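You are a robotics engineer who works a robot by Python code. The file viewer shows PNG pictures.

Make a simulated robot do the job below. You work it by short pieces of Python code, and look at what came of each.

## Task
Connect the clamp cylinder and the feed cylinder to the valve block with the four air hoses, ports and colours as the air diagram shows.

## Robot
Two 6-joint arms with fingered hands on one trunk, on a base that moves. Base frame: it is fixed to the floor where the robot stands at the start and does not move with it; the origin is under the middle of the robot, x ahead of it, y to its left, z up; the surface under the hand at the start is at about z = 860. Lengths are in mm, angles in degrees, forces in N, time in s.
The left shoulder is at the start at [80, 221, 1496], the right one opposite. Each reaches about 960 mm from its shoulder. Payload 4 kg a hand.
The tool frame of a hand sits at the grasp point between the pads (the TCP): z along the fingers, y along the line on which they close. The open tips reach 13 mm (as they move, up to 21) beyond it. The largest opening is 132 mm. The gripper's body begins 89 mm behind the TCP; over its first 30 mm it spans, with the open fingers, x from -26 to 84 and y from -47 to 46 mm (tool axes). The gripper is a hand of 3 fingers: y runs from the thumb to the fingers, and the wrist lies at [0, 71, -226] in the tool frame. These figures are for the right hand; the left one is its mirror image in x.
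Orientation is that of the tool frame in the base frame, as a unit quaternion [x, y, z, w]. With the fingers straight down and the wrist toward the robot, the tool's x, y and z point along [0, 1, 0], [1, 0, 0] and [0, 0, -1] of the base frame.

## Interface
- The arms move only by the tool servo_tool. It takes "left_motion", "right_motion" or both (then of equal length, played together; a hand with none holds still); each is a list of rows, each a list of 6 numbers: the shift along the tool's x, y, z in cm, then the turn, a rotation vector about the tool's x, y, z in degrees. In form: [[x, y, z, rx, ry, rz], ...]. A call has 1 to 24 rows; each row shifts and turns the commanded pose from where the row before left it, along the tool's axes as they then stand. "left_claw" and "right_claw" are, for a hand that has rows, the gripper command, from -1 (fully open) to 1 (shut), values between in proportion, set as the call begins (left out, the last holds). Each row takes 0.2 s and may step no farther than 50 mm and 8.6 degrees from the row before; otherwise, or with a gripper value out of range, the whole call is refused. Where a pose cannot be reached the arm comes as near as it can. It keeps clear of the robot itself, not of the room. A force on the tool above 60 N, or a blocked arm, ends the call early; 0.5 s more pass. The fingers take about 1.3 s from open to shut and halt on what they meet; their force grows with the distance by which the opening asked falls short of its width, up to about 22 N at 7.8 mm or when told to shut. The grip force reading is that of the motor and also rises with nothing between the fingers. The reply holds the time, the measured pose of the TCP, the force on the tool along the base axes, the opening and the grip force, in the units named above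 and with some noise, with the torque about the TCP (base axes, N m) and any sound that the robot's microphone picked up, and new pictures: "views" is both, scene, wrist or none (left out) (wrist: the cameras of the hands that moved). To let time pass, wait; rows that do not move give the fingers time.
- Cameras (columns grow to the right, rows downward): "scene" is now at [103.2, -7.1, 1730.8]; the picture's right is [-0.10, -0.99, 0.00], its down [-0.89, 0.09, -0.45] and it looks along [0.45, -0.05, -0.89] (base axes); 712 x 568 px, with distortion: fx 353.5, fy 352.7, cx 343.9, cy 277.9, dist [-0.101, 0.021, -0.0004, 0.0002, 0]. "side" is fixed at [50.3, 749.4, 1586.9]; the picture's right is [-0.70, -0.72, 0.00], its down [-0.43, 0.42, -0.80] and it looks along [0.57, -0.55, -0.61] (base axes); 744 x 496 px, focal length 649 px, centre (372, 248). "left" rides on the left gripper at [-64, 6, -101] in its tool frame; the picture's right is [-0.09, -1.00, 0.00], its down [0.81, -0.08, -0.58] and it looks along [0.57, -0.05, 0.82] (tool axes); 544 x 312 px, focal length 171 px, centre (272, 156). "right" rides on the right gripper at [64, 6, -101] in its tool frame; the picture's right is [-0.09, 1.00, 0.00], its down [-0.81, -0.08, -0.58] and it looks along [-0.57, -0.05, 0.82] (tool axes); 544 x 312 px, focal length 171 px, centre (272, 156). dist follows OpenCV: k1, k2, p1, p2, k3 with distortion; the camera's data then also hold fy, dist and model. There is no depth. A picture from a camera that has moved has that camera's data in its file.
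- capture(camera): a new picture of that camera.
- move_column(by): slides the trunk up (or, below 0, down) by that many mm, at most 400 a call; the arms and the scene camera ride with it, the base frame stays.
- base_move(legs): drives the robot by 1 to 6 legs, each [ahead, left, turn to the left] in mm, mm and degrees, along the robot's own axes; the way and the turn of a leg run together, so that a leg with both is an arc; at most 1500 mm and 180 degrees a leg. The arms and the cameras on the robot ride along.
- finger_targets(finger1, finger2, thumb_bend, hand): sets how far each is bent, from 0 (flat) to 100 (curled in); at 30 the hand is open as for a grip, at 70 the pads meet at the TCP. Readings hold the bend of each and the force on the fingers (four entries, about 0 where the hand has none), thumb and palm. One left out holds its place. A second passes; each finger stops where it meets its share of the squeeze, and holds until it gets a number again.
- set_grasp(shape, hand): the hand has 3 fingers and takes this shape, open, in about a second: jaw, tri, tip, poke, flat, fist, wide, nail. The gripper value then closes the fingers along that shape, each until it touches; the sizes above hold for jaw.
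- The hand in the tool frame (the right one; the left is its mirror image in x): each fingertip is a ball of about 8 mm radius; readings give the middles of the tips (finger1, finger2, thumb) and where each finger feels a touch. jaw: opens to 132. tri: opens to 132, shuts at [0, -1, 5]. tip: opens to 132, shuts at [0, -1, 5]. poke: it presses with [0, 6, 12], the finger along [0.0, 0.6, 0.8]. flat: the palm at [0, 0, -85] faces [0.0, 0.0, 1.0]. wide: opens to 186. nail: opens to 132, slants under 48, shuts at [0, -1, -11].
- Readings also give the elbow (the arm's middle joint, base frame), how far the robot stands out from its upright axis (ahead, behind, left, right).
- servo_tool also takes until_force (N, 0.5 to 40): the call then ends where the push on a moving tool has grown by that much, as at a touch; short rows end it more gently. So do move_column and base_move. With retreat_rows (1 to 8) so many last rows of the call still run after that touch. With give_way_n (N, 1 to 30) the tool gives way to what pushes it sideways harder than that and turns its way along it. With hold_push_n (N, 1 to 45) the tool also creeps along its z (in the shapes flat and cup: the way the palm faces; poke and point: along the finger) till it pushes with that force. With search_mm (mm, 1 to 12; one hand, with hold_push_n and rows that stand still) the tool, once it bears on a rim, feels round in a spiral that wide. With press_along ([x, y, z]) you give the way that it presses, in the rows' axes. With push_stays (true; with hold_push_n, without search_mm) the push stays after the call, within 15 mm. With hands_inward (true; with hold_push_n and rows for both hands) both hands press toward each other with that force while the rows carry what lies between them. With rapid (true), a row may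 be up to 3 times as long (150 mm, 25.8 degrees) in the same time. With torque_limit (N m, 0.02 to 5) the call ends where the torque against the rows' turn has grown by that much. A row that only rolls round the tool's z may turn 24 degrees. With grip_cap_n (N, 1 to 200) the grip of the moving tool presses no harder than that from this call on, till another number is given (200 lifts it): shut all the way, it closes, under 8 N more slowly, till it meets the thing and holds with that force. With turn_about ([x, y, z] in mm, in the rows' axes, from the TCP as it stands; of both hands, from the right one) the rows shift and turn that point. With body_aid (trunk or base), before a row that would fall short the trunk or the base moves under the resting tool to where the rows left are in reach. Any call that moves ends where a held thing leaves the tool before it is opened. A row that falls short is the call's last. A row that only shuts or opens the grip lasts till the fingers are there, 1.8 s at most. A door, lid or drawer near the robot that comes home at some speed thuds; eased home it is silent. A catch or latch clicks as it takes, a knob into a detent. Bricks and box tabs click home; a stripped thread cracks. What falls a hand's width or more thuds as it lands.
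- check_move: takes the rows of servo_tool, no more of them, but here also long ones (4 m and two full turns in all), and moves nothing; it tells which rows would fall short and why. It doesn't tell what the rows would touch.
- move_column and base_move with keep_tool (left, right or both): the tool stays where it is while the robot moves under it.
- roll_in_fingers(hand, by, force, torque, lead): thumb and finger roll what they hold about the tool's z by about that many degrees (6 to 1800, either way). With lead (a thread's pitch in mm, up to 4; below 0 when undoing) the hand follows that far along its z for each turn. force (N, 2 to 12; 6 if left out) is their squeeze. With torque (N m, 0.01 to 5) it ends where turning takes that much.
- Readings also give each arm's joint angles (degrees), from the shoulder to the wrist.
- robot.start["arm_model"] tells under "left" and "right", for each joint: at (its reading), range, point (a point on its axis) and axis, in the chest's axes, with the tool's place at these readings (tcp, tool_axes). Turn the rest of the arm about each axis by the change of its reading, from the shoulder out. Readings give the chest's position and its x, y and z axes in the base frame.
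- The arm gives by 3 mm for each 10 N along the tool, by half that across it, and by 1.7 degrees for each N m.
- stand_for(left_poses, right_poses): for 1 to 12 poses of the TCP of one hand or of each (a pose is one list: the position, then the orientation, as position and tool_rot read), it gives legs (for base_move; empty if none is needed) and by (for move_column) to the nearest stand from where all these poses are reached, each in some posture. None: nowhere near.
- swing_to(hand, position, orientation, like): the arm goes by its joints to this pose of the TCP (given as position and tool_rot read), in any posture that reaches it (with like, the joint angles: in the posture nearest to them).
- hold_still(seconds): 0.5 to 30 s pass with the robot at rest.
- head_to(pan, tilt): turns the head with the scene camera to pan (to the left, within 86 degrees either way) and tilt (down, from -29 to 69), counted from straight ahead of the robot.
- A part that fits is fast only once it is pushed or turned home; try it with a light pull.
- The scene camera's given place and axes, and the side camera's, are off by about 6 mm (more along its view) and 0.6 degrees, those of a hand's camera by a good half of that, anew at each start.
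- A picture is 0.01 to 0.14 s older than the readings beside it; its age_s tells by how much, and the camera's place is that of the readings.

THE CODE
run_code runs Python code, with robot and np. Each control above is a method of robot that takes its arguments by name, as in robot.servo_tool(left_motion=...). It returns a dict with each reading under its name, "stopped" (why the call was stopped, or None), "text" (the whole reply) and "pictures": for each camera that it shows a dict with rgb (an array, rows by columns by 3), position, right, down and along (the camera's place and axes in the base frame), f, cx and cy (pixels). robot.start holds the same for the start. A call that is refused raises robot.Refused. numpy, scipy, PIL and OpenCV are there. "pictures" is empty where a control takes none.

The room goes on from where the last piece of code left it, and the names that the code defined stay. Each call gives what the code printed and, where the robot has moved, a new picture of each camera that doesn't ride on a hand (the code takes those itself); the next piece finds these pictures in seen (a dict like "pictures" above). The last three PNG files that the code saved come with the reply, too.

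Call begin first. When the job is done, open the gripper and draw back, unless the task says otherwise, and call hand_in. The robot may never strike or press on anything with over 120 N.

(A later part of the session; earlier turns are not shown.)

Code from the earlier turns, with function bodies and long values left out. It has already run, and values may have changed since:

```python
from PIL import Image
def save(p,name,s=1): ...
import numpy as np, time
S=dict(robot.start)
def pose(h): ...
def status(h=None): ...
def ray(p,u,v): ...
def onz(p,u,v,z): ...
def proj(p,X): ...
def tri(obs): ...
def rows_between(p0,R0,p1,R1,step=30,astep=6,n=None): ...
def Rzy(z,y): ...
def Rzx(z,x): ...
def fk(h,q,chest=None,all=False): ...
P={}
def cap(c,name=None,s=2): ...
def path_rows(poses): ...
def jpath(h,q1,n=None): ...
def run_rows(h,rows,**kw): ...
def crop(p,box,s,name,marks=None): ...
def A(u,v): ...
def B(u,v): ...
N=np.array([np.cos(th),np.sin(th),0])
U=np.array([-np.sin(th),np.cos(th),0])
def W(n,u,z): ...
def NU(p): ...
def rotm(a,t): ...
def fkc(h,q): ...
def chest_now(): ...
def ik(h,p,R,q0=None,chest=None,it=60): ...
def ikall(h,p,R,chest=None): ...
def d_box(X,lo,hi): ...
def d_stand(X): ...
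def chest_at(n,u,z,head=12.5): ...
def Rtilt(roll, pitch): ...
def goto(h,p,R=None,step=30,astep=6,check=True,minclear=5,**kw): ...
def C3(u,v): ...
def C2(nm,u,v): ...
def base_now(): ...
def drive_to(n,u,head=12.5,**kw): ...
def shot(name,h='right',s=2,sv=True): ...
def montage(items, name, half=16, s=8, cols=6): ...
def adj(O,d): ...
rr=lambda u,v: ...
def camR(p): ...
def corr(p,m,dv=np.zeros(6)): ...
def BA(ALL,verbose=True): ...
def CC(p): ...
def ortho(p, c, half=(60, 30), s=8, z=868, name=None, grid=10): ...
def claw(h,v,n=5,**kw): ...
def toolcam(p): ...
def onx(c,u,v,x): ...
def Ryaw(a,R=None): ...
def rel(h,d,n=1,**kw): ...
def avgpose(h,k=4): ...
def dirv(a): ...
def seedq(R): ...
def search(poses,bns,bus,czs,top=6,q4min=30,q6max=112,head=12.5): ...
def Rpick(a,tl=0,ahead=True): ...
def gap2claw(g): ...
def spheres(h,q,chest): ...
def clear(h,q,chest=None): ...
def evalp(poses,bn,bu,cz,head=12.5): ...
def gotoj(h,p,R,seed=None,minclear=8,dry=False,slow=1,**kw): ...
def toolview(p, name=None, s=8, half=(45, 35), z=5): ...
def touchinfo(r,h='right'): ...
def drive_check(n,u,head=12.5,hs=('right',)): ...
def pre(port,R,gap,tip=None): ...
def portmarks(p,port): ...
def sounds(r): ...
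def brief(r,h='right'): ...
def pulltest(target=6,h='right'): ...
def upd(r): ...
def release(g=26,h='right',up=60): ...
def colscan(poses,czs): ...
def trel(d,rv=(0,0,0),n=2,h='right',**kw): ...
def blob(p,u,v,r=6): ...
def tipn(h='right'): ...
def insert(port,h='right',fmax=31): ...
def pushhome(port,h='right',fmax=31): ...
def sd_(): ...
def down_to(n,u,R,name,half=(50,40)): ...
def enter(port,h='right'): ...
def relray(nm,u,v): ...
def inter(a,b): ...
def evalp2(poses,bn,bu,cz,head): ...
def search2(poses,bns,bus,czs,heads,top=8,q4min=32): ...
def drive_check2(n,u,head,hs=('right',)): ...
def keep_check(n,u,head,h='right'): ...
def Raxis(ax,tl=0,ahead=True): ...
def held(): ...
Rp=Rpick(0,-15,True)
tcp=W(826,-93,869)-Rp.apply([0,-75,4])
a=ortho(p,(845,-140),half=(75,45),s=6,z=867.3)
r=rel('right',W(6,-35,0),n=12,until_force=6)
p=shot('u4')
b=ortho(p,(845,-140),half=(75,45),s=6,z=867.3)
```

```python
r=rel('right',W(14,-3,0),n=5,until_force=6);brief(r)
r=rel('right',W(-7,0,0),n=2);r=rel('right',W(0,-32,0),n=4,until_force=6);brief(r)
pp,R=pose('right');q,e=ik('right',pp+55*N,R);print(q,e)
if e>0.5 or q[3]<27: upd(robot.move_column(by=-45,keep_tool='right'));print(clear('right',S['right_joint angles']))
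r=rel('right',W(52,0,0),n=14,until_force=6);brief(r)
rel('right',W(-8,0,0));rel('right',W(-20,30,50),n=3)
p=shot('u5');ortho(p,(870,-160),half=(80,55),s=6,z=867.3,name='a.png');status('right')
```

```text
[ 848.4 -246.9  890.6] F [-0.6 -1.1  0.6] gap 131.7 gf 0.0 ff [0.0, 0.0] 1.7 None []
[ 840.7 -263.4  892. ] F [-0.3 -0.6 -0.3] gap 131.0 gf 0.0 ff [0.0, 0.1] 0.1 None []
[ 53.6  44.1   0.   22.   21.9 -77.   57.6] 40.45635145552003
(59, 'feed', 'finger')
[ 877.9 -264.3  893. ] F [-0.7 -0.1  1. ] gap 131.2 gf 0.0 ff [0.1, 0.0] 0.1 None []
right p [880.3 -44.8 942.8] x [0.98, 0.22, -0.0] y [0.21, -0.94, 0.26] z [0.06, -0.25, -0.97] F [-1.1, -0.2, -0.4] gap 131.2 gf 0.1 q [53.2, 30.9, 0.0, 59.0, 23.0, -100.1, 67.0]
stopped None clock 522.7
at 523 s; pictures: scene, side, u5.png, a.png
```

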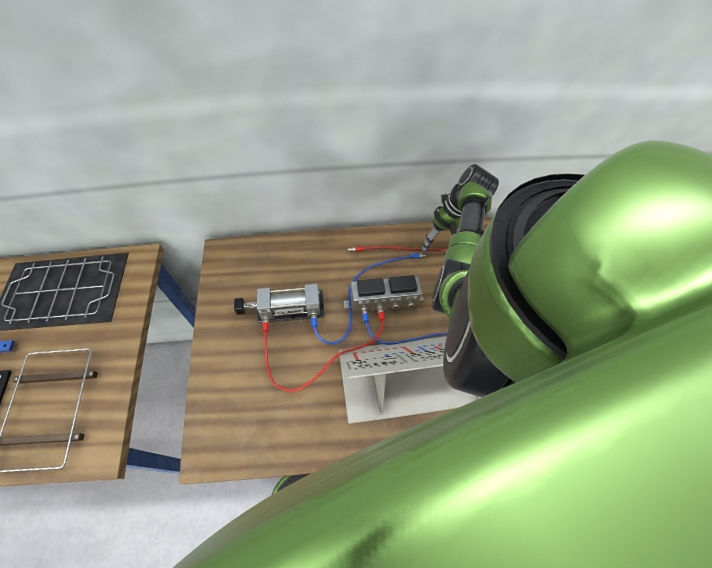

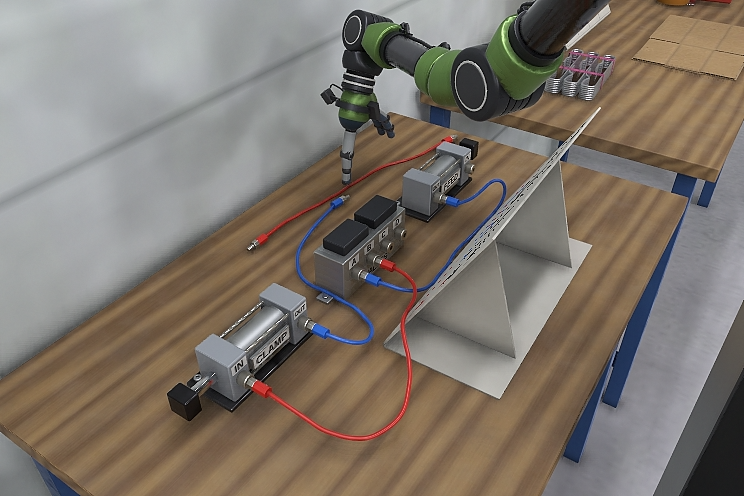

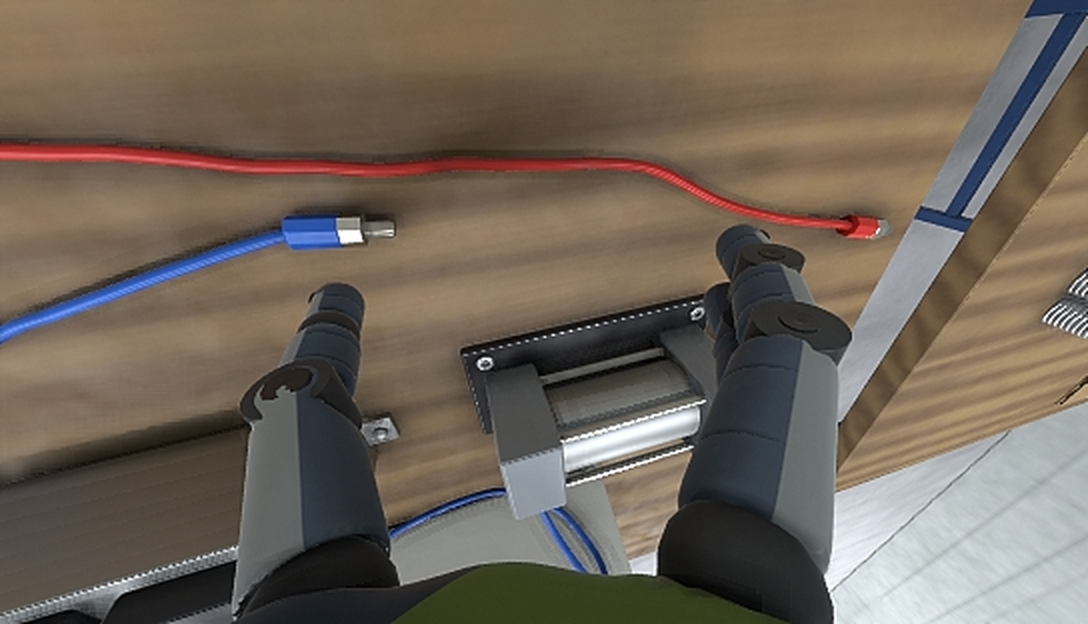

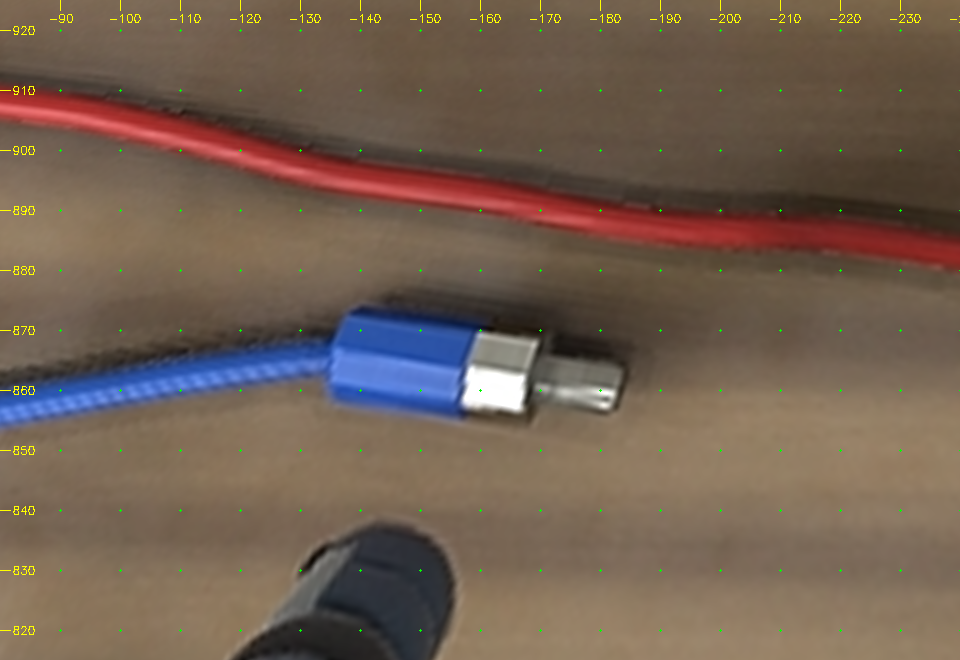

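```python
Rg=Rpick(-92,-3,True);c=W(864.5,-148.5,874);s1=[45,20,0,55,15,-25,150]
c0,C=chest_now()
for cz in [1584,1560,1540,1516]:
    ch=(np.array([c0[0],c0[1],cz]),C)
    for dz in [0,60]:
        q,e=ik('right',c+[0,0,dz],Rg,s1,ch);print(cz,dz,q,round(e,1),clear('right',q,ch))
upd(robot.move_column(by=float(S['trunk travel left (down, up)'][1])-1))
claw('right',gap2claw(27),n=4)
gotoj('right',c+[0,0,60],Rg,seed=s1,dry=True)
```

```text
1584 0 [ 44.7  23.9   0.   45.7  15.2 -34.6 155.7] 0.0 (38, 'valve', 'finger')
1584 60 [ 44.6  19.3   0.   63.5  11.6 -47.4 160.4] 0.0 (38, 'valve', 'finger')
1560 0 [ 44.7  21.5   0.   53.9  13.3 -40.1 158. ] 0.0 (30, 'stand', 'elbow')
1560 60 [ 44.6  18.4   0.   68.9  10.9 -51.7 161.5] 0.0 (14, 'stand', 'elbow')
1540 0 [ 44.6  20.1   0.   59.5  12.3 -44.3 159.4] 0.0 (6, 'stand', 'elbow')
1540 60 [ 44.6  17.9   0.   72.9  10.4 -55.2 162.3] 0.0 (-6, 'stand', 'elbow')
1516 0 [ 44.6  18.9   0.   65.4  11.4 -48.8 160.8] 0.0 (-19, 'stand', 'elbow')
1516 60 [ 44.6  17.7   0.   77.2   9.9 -59.3 163.2] 0.1 (-27, 'stand', 'elbow')
q [ 44.5  19.5   0.   62.9  11.6 -46.9 160.4] e 0.007459358485957782 (42, 'stand', 'elbow') [[845.0, -237.0, 1010.0], [839.0, -235.0, 995.0], [835.0, -226.0, 981.0], [835.0, -212.0, 967.0], [839.0, -193.0, 954.0], [849.0, -172.0, 942.0], [864.0, -148.0, 934.0]]
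at 527 s; pictures: scene, side
```

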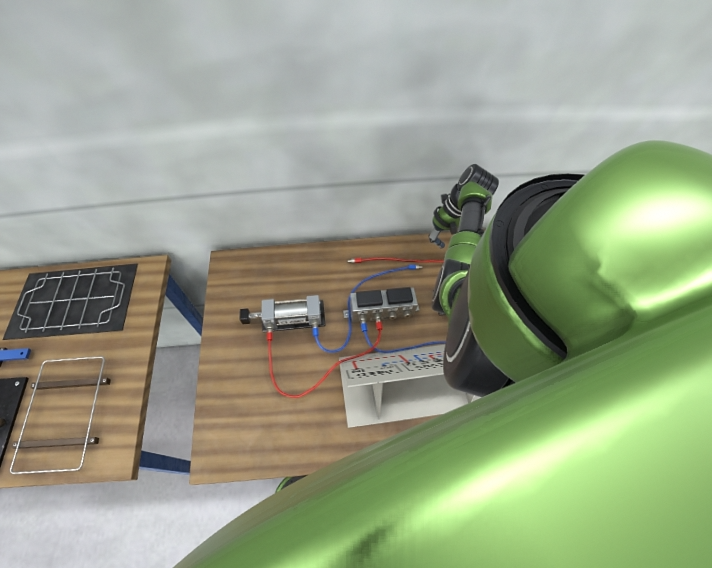

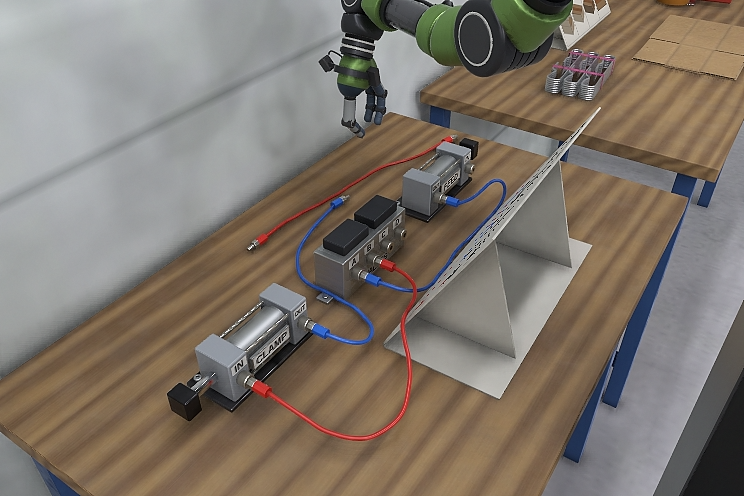

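```python
Rg=Rpick(-94,-3,True)
gotoj('right',c+[0,0,50],Rg,seed=s1);status('right')
down_to(864.3,-148.5,Rg,'u6');touchinfo(S)
```

```text
right p [876.4  42.2 923.2] x [0.15, -0.99, 0.0] y [-0.99, -0.15, 0.05] z [-0.05, -0.01, -1.0] F [-0.2, 0.7, -0.6] gap 25.4 gf 0.1 q [44.7, 19.1, 0.0, 62.0, 10.6, -45.0, 162.4]
stopped None clock 530.1
[ 863.3 -147.3  877. ] F [0.7 0.3 0.3] gap 28.4 gf 0.1 ff [0.0, 0.0] 0.0 stopped in row 8 (right hand): the force on the tool changed by as muc []
[ 862.7 -147.7  878.8] F [ 0.4 -1.2  0.8] M [0.01, -0.06, 0.0] gap 26.9 gf 0.1 ff [0.1, 0.0, 0.1, 0.1, 0.0, 0.1] tips [[11.6, 20.8, 5.7], [-12.0, 21.8, 5.1], [-0.2, -23.1, 4.0]] touch None | None []
at 534 s; pictures: scene, side, a.png
```

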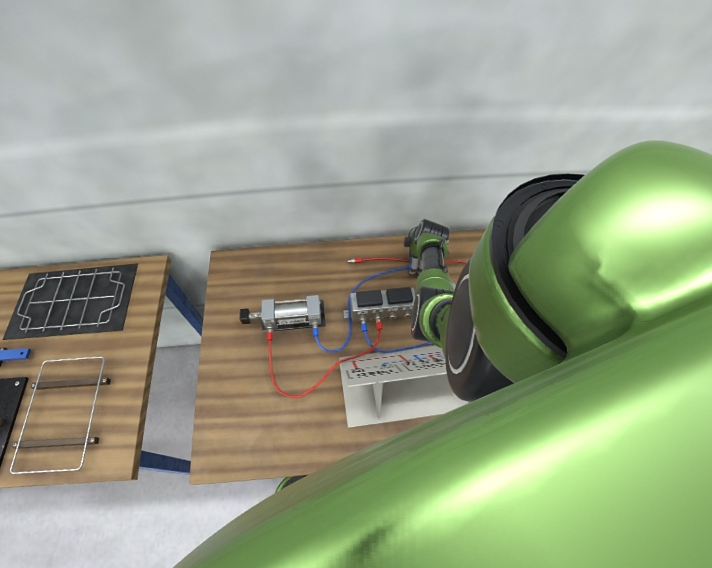

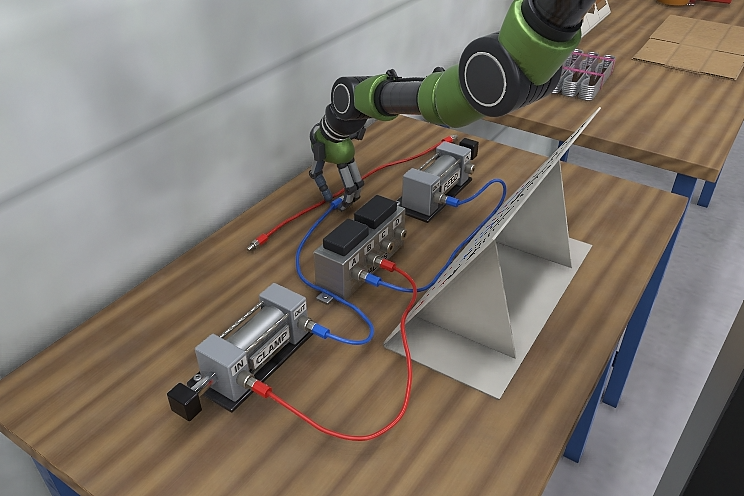

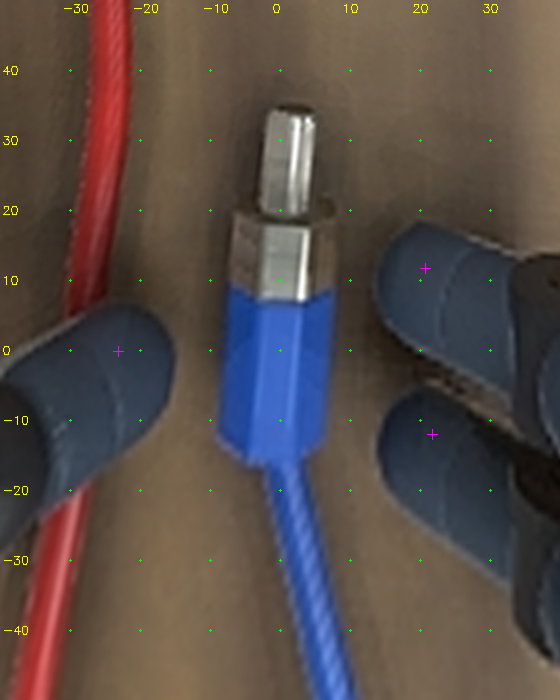

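```python
trel([-1.3,0.6,-1],[0,0,2])
r=claw('right',gap2claw(19.5),n=3);brief(r)
r=rel('right',[0,0,-8],n=14,until_force=3);touchinfo(r)
r=rel('right',[0,0,-1.8],n=2);touchinfo(r)
p=shot('u7',sv=False);a=toolview(p,z=6,half=(50,35),s=7)
Image.fromarray(a).save('a.png')
```

```text
[ 862.8 -145.8  879. ] F [-0.2 -0.2  0.4] gap 20.3 gf 0.0 ff [0.0, 0.0] 0.1 None []
[ 861.8 -146.6  876. ] F [-0.3  0.7  1. ] M [-0.02, -0.02, -0.01] gap 20.2 gf 0.0 ff [0.0, 0.0, 0.1, 0.0, 0.6, 0.1] tips [[11.7, 17.1, 5.0], [-12.3, 16.8, 4.9], [-0.3, -18.5, 3.8]] touch [None, None, [1.2, -19.7, 15.3]] | stopped in row 12 (right hand): the force on the tool changed by as much as was asked; the commanded pose now lies on the row's line, as far along as the tool got []
[ 862.  -146.5  875.9] F [-0.2 -0.9  4.2] M [-0.01, -0.09, -0.02] gap 19.4 gf 0.1 ff [0.0, 0.1, 0.1, 0.0, 4.0, 0.0] tips [[11.7, 17.1, 5.0], [-12.3, 16.8, 4.9], [-0.1, -17.8, 3.9]] touch [None, None, [-0.8, -20.2, 14.2]] | None []
at 540 s; pictures: scene, side, a.png
```

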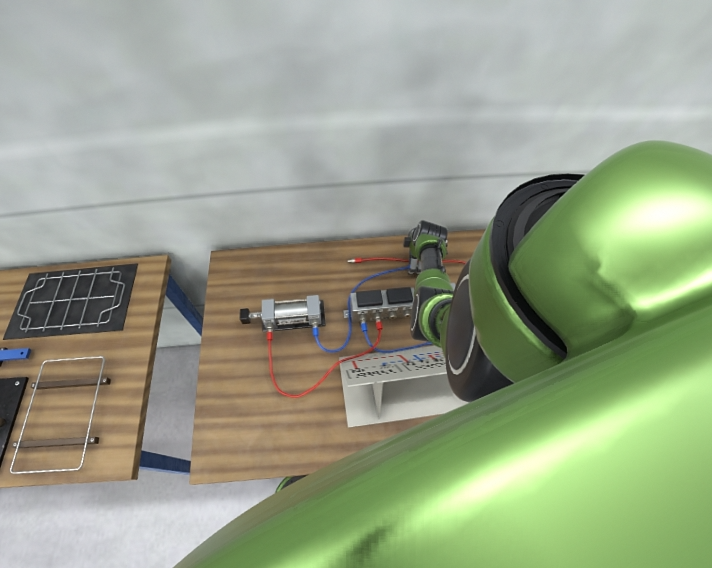

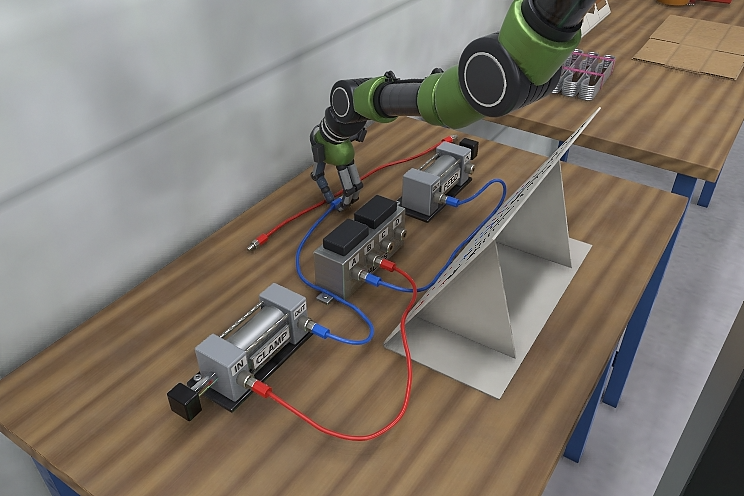

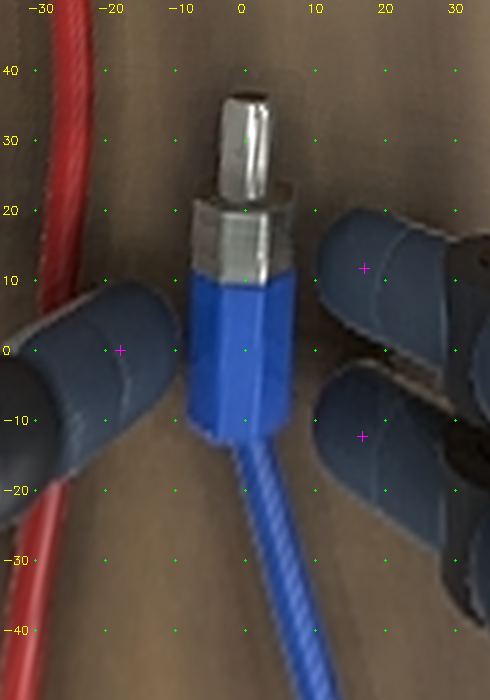

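```python
rel('right',[0,0,3])
trel([0,0.5,0],[5,0,0],n=2)
r=rel('right',[0,0,-8],n=14,until_force=3);touchinfo(r)
r=rel('right',[0,0,-2.6],n=2);touchinfo(r)
r=claw('right',1,n=8);touchinfo(r)
p=shot('u8',sv=False);a=toolview(p,z=6,half=(50,30),s=7)
r=rel('right',[0,0,15],n=3);touchinfo(r)
p=shot('u9',sv=False);b=toolview(p,z=6,half=(50,30),s=7)
Image.fromarray(np.hstack([a,b])).save('a.png');status('right')
```

```text
[ 861.6 -146.7  874.3] F [ 0.6 -1.5  1.9] M [-0.03, 0.02, -0.06] gap 18.9 gf 0.0 ff [0.8, 1.2, 0.0, 0.0, 0.0, 0.1] tips [[11.4, 18.1, 6.7], [-11.7, 17.8, 5.6], [0.7, -19.3, 4.2]] touch [[12.1, 16.7, 15.0], [-12.1, 16.9, 15.5], None] | stopped in row 6 (right hand): the force on the tool changed by as much as was asked; the commanded pose now lies on the row's line, as far along as the tool got []
[ 861.6 -146.5  874. ] F [-1.3  1.   6.9] M [-0.05, 0.11, -0.01] gap 19.4 gf 0.2 ff [3.8, 1.9, 0.0, 0.0, 0.1, 0.0] tips [[12.3, 18.3, 4.5], [-11.6, 17.4, 5.1], [0.7, -19.3, 4.2]] touch [[11.3, 17.1, 14.3], [-11.9, 16.2, 13.6], None] | None []
[ 863.5 -146.5  875.5] F [-1.1  1.9  5.8] M [-0.01, 0.1, 0.0] gap 11.1 gf 22.3 ff [12.3, 12.2, 0.1, 0.0, 19.9, 0.0] tips [[12.1, 13.1, 5.4], [-12.1, 15.2, 4.3], [0.5, -11.6, 3.2]] touch [[11.6, 9.2, 6.0], [-8.6, 10.7, 6.8], [1.1, -5.5, 3.5]] | None []
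[ 861.8 -148.   887.3] F [ 0.2  0.2 -0.7] M [0.0, 0.02, 0.03] gap 11.6 gf 15.4 ff [7.4, 7.0, 0.1, 0.0, 14.7, 0.0] tips [[12.1, 13.1, 5.4], [-12.0, 13.8, 4.9], [0.1, -11.3, 2.1]] touch [[10.5, 7.6, 4.5], [-8.1, 9.4, 5.5], [0.9, -6.4, 4.1]] | None []
right p [873.4  41.9 887.3] x [0.11, -0.99, 0.0] y [-0.99, -0.11, -0.04] z [0.04, 0.0, -1.0] F [-0.7, 0.7, -0.1] gap 11.6 gf 15.6 q [44.8, 17.7, 0.0, 56.6, 12.9, -33.4, 161.3]
stopped None clock 548.2
at 548 s; pictures: scene, side, a.png
```

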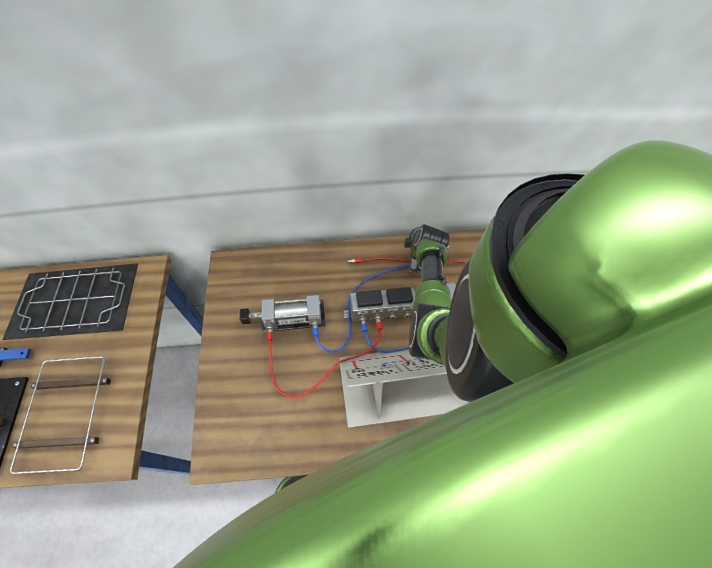

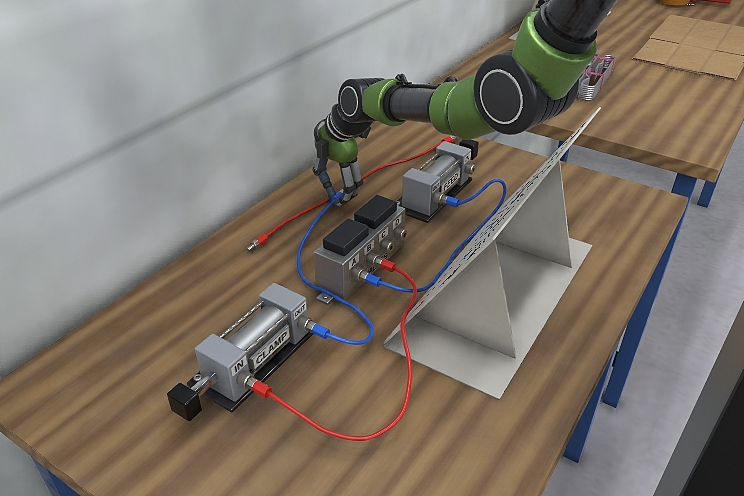

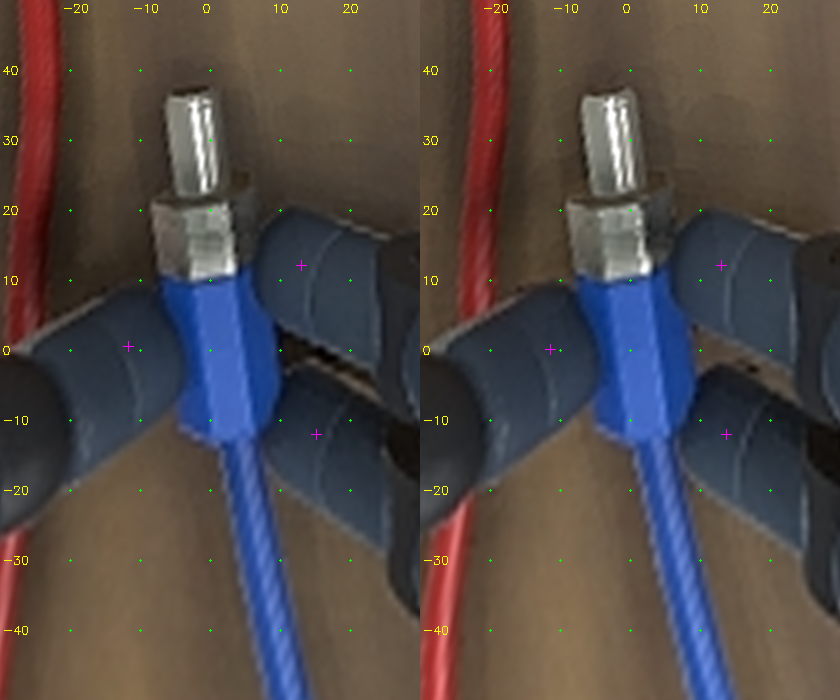

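```python
rows=[[0,-2.75/4,0,0,0,0]]*4+[[0,0,0,-0.5,0,3]]*2
print(robot.check_move(right_motion=rows)['text'])
r=run_rows('right',rows);held();status('right')
p=shot('u10',sv=False);zz=NU(S['right_position'])[2]-863.2
Image.fromarray(np.hstack([toolview(p,z=7,half=(70,25),s=6),toolview(p,z=zz,half=(70,25),s=6)])).save('a.png');print(zz)
```

```text
every row is in reach
right fingertips at the last pose, as now bent (base frame): [[889.0, 35.0, 882.0], [887.0, 59.0, 883.0], [913.0, 47.0, 885.0]]
right p [901.1  45.9 888.7] x [0.02, -1.0, -0.01] y [-1.0, -0.02, -0.02] z [0.02, 0.01, -1.0] F [-0.4, 1.1, -0.5] gap 12.1 gf 15.4 q [43.6, 24.0, 0.0, 47.1, 5.7, -30.3, 172.5]
stopped None clock 549.9
25.299999999999955
at 551 s; pictures: scene, side, a.png
```

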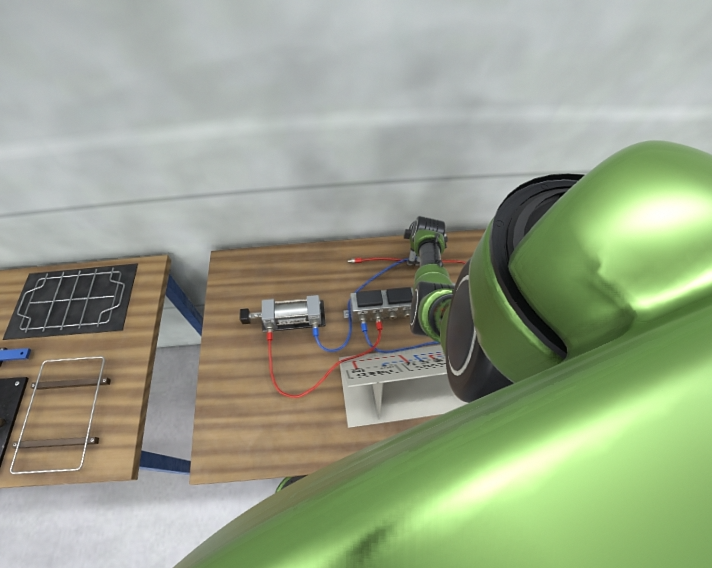

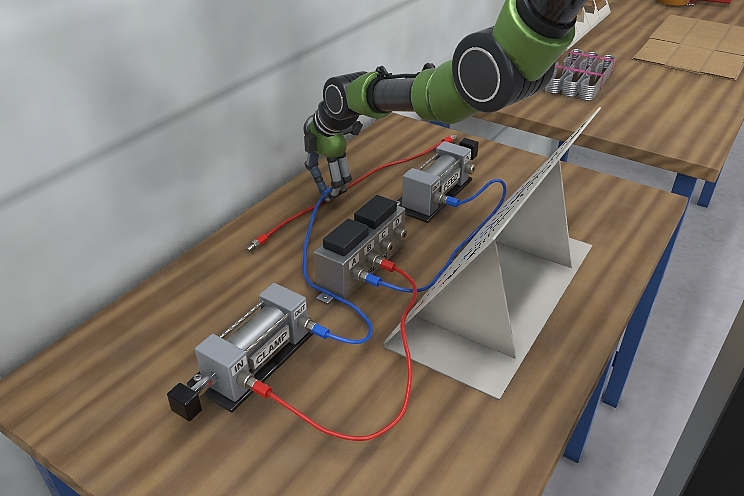

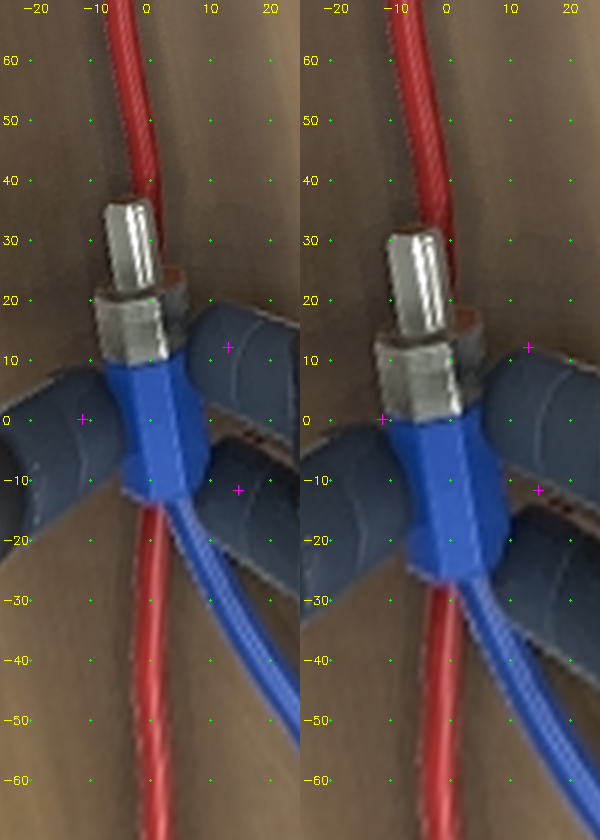

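```python
trel([0,-1.8,0])
r=rel('right',[0,0,-11],n=16,until_force=2.5);touchinfo(r)
r=claw('right',gap2claw(16.5),n=4);brief(r)
r=trel([1.5,0,3.5],n=3,until_force=3);touchinfo(r)
p=shot('u11',sv=False);toolview(p,'a.png',z=4,half=(50,30),s=7);
```

```text
[ 891.4 -149.3  879.1] F [-2.   0.8  1. ] M [0.0, 0.03, 0.0] gap 12.3 gf 18.7 ff [9.9, 8.4, 0.0, 0.0, 17.8, 0.0] tips [[12.1, 13.1, 5.4], [-11.7, 14.8, 4.6], [0.0, -11.2, 3.6]] touch [[11.6, 8.7, 3.7], [-8.0, 11.5, 4.1], [0.8, -4.9, 2.7]] | stopped in row 15 (right hand): the force on the tool changed by as much as was asked; the commanded pose now lies on the row's line, as far along as the tool got []
[ 891.5 -148.9  879.2] F [-0.5 -0.1 -0.6] gap 18.2 gf 0.2 ff [0.0, 0.0] 0.2 None []
[ 891.9 -150.2  876.1] F [-1.   0.6  2. ] M [-0.04, 0.04, 0.06] gap 16.7 gf 0.0 ff [0.1, 1.0, 0.1, 0.1, 0.2, 0.0] tips [[11.8, 15.9, 5.7], [-11.5, 16.5, 6.1], [-0.2, -18.2, 4.0]] touch [None, [-7.6, 15.5, 14.0], None] | None []
at 559 s; pictures: scene, side, a.png
```

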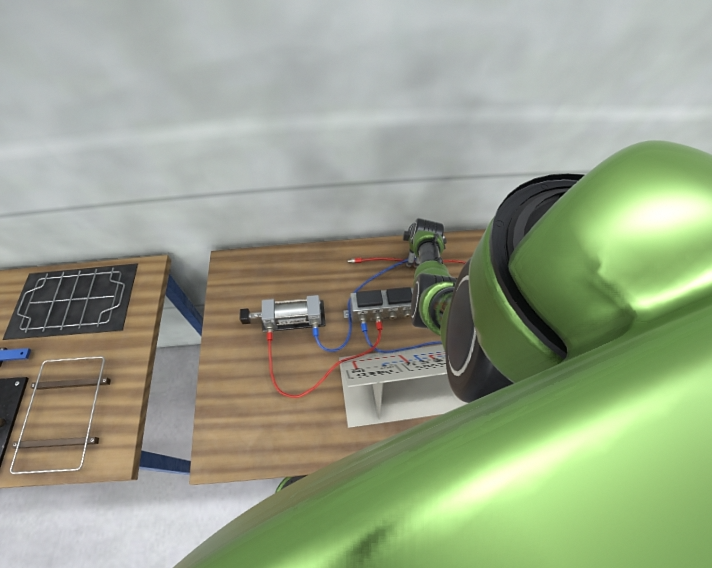

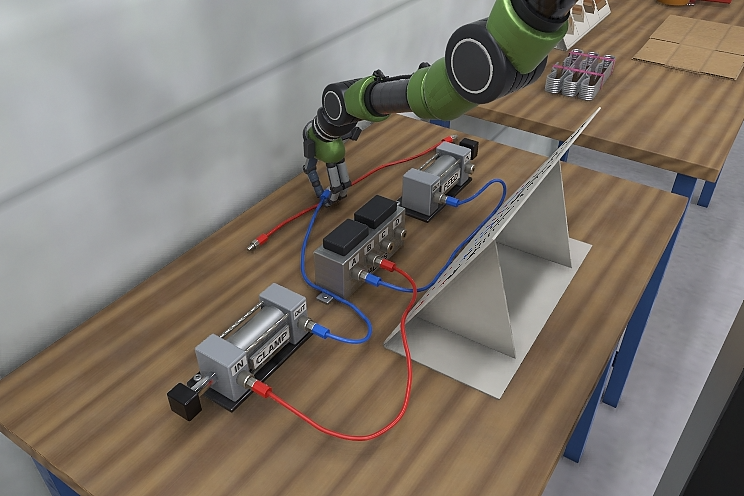

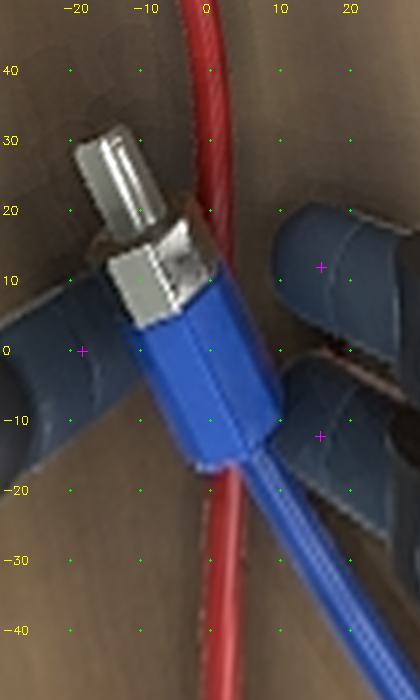

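```python
rel('right',[0,0,0.8])
r=trel([-2.8,-1.0,0],[0,0,-18],n=5);brief(r)
p=shot('u12',sv=False);toolview(p,'a.png',z=3,half=(50,30),s=7);touchinfo(S)
```

```text
[ 893.4 -146.9  876. ] F [-0.4  0.8  0.1] gap 16.3 gf 0.0 ff [0.1, 0.0] 0.1 None []
[ 893.2 -146.9  875.9] F [0.6 0.1 0.2] M [0.01, 0.02, 0.01] gap 16.3 gf 0.1 ff [0.0, 0.3, 0.1, 0.0, 0.2, 0.0] tips [[11.8, 15.9, 5.7], [-12.2, 16.2, 5.3], [0.1, -16.8, 4.2]] touch None | None []
at 562 s; pictures: scene, side, a.png
```

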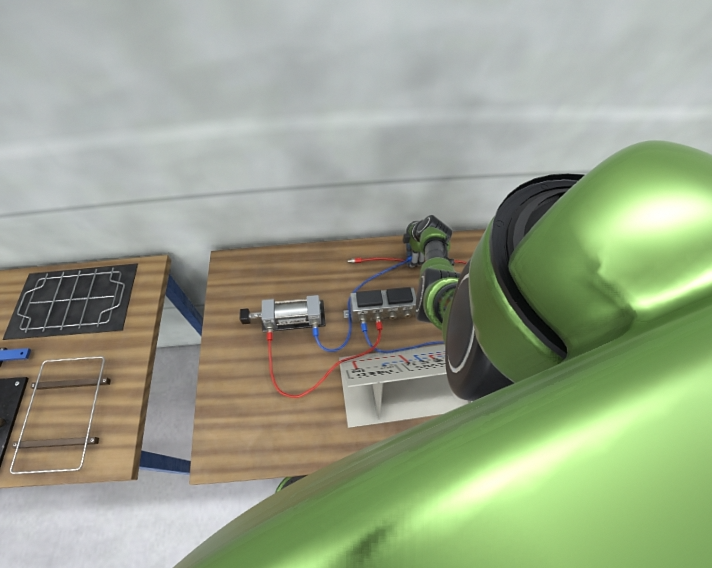

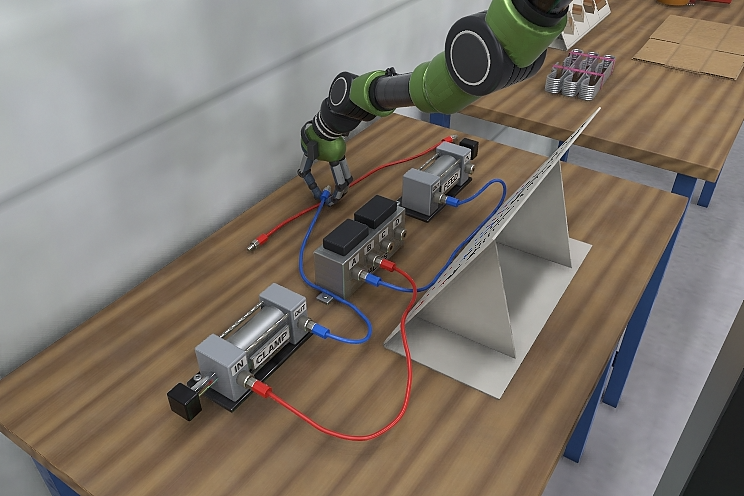

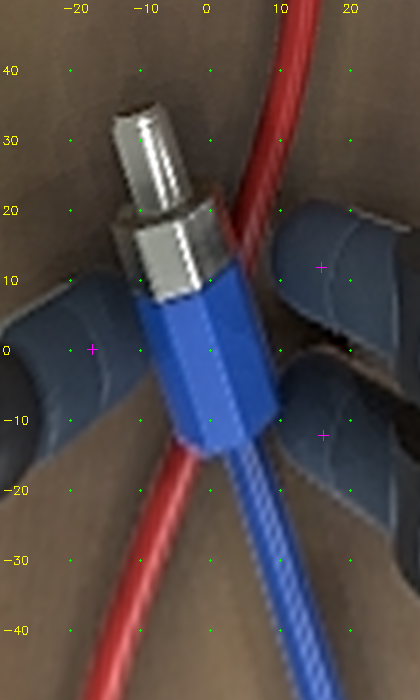

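```python
r=trel([1.2,-0.5,0],[0,0,-7],n=3);brief(r)
r=claw('right',1,n=8);touchinfo(r)
p=shot('u13',sv=False);a=toolview(p,z=3,half=(50,30),s=7)
r=rel('right',[0,0,20],n=4);touchinfo(r)
p=shot('u14',sv=False);b=toolview(p,z=3,half=(50,30),s=7)
Image.fromarray(np.hstack([a,b,toolview(P['t15'],z=3,half=(50,30),s=7)])).save('a.png');status('right')
```

```text
[ 893.9 -149.8  875.5] F [-0.4  0.6  0.4] gap 16.0 gf 0.0 ff [0.0, 0.0] 0.1 None []
[ 893.9 -149.8  875.8] F [ 0.9 -0.1 -0.1] M [-0.03, 0.0, 0.0] gap 9.8 gf 21.8 ff [10.3, 11.6, 0.0, 0.0, 21.8, 0.0] tips [[12.2, 13.6, 5.3], [-11.3, 14.4, 5.6], [0.1, -12.4, 4.0]] touch [[11.0, 9.7, 3.5], [-12.8, 8.9, 4.9], [-0.4, -5.8, 4.7]] | None []
[ 893.3 -150.2  895.5] F [-0.7 -0.2 -0.8] M [0.01, 0.0, 0.02] gap 9.8 gf 22.2 ff [10.4, 11.5, 0.0, 0.0, 21.9, 0.0] tips [[12.2, 13.6, 5.3], [-11.3, 14.4, 5.6], [0.1, -12.4, 4.0]] touch [[11.0, 8.9, 3.8], [-11.7, 9.0, 5.7], [0.3, -6.2, 3.9]] | None []
right p [904.8  46.7 895.6] x [0.43, -0.9, 0.0] y [-0.9, -0.43, -0.02] z [0.02, 0.01, -1.0] F [-1.2, 0.5, 0.0] gap 9.8 gf 21.5 q [46.6, 26.3, 0.0, 45.0, 32.4, -39.3, 129.1]
stopped None clock 567.0
at 567 s; pictures: scene, side, a.png
```

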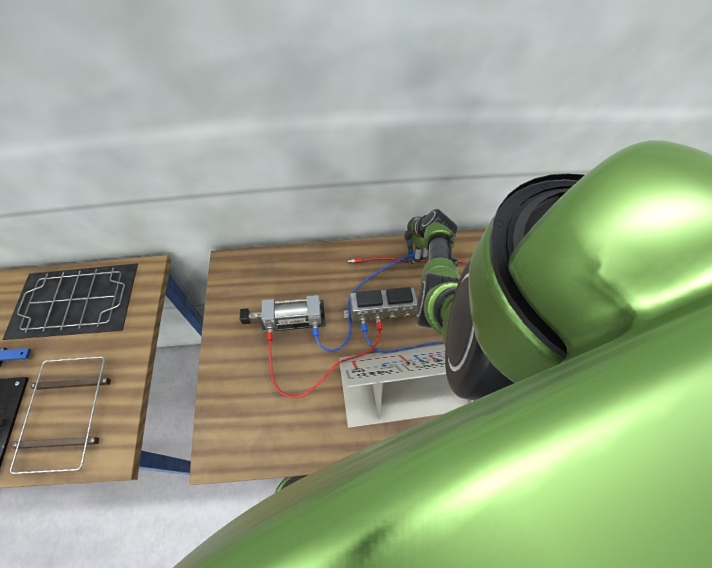

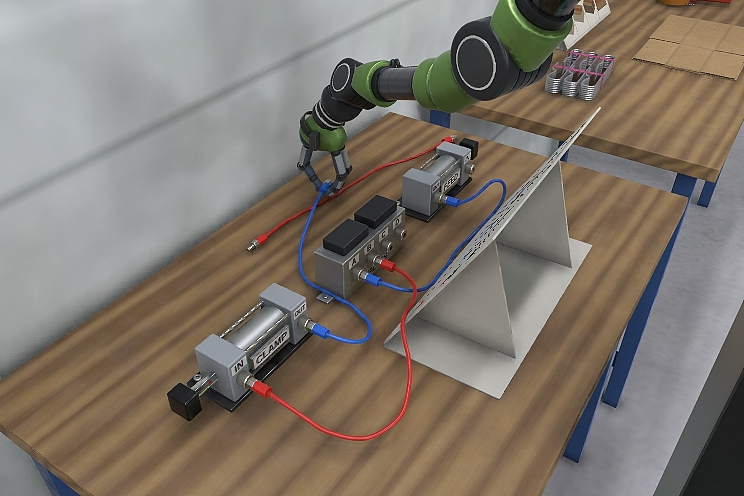

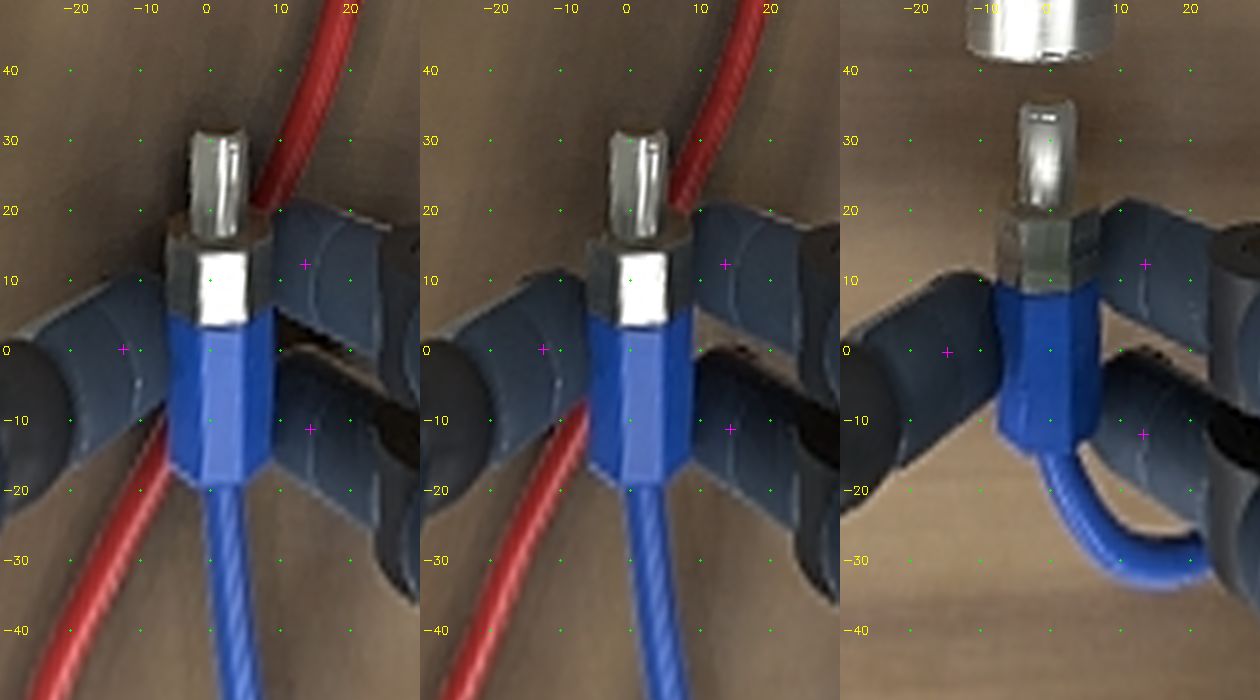

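```python
import inspect
print(S.keys())
status()
```

```text
dict_keys(['stopped', 'text', 'clock', 'left_position', 'left_tool_rot', 'left_contact_force', 'left_moment', 'left_finger_gap', 'left_grasp_force', 'left_shape', 'left_bend', 'left_finger forces', 'left_fingertips', 'left_joint angles', 'left_elbow', 'right_position', 'right_tool_rot', 'right_contact_force', 'right_moment', 'right_finger_gap', 'right_grasp_force', 'right_shape', 'right_bend', 'right_finger forces', 'right_fingertips', 'right_joint angles', 'right_elbow', 'trunk travel left (down, up)', 'robot x, y, heading', 'stands out', 'chest position', 'chest axes', 'head pan, tilt', 'pictures', 'arm_model', "left joints allow a turn about the tool's z of", "right joints allow a turn about the tool's z of", 'left_mean force', 'right_mean force', 'stops so far', 'stopped in leg 1', 'stopped in row 13 (right hand)', 'stopped in row 4 (right hand)', 'stopped in row 7 (right hand)', 'stopped in row 14 (right hand)', 'stopped in row 12 (right hand)', 'stopped in row 3 (right hand)', 'stopped in row 10 (right hand)', 'stopped in row 11 (right hand)', 'stopped in row 5 (right hand)', 'stopped in row 15 (right hand)', 'right hand out of reach, approached as far as the arm can', 'stopped in row 8 (right hand)', 'stopped in row 6 (right hand)', 'right_touch'])
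left p [-370.7  740.9 1096.8] x [-0.63, -0.77, 0.0] y [-0.5, 0.41, 0.77] z [-0.6, 0.48, -0.64] F [0.9, 0.3, 0.2] gap 132.1 gf 0.0 q [100.0, 5.0, 0.0, 104.7, -0.1, -99.6, -0.1]
right p [904.8  46.7 895.6] x [0.43, -0.9, 0.0] y [-0.9, -0.43, -0.02] z [0.02, 0.01, -1.0] F [-1.2, 0.5, 0.0] gap 9.8 gf 21.5 q [46.6, 26.3, 0.0, 45.0, 32.4, -39.3, 129.1]
stopped None clock 567.0
at 567 s; pictures: none, as the robot has not moved
```

```python
from PIL import Image
def cap(c):
    r=robot.capture(camera=c)
    return r['pictures'][c]
ps=cap('scene'); pd=cap('side')
Image.fromarray(ps['rgb']).resize((1424,1136),Image.LANCZOS).save('/tmp/a_scene.png')
Image.fromarray(pd['rgb']).resize((1488,992),Image.LANCZOS).save('/tmp/a_side.png')
p=shot('/tmp/a_hand.png')
print(type(p))
```

```text
<class 'dict'>
at 567 s; pictures: scene, side, a_scene.png, a_side.png, a_hand.png.png
```

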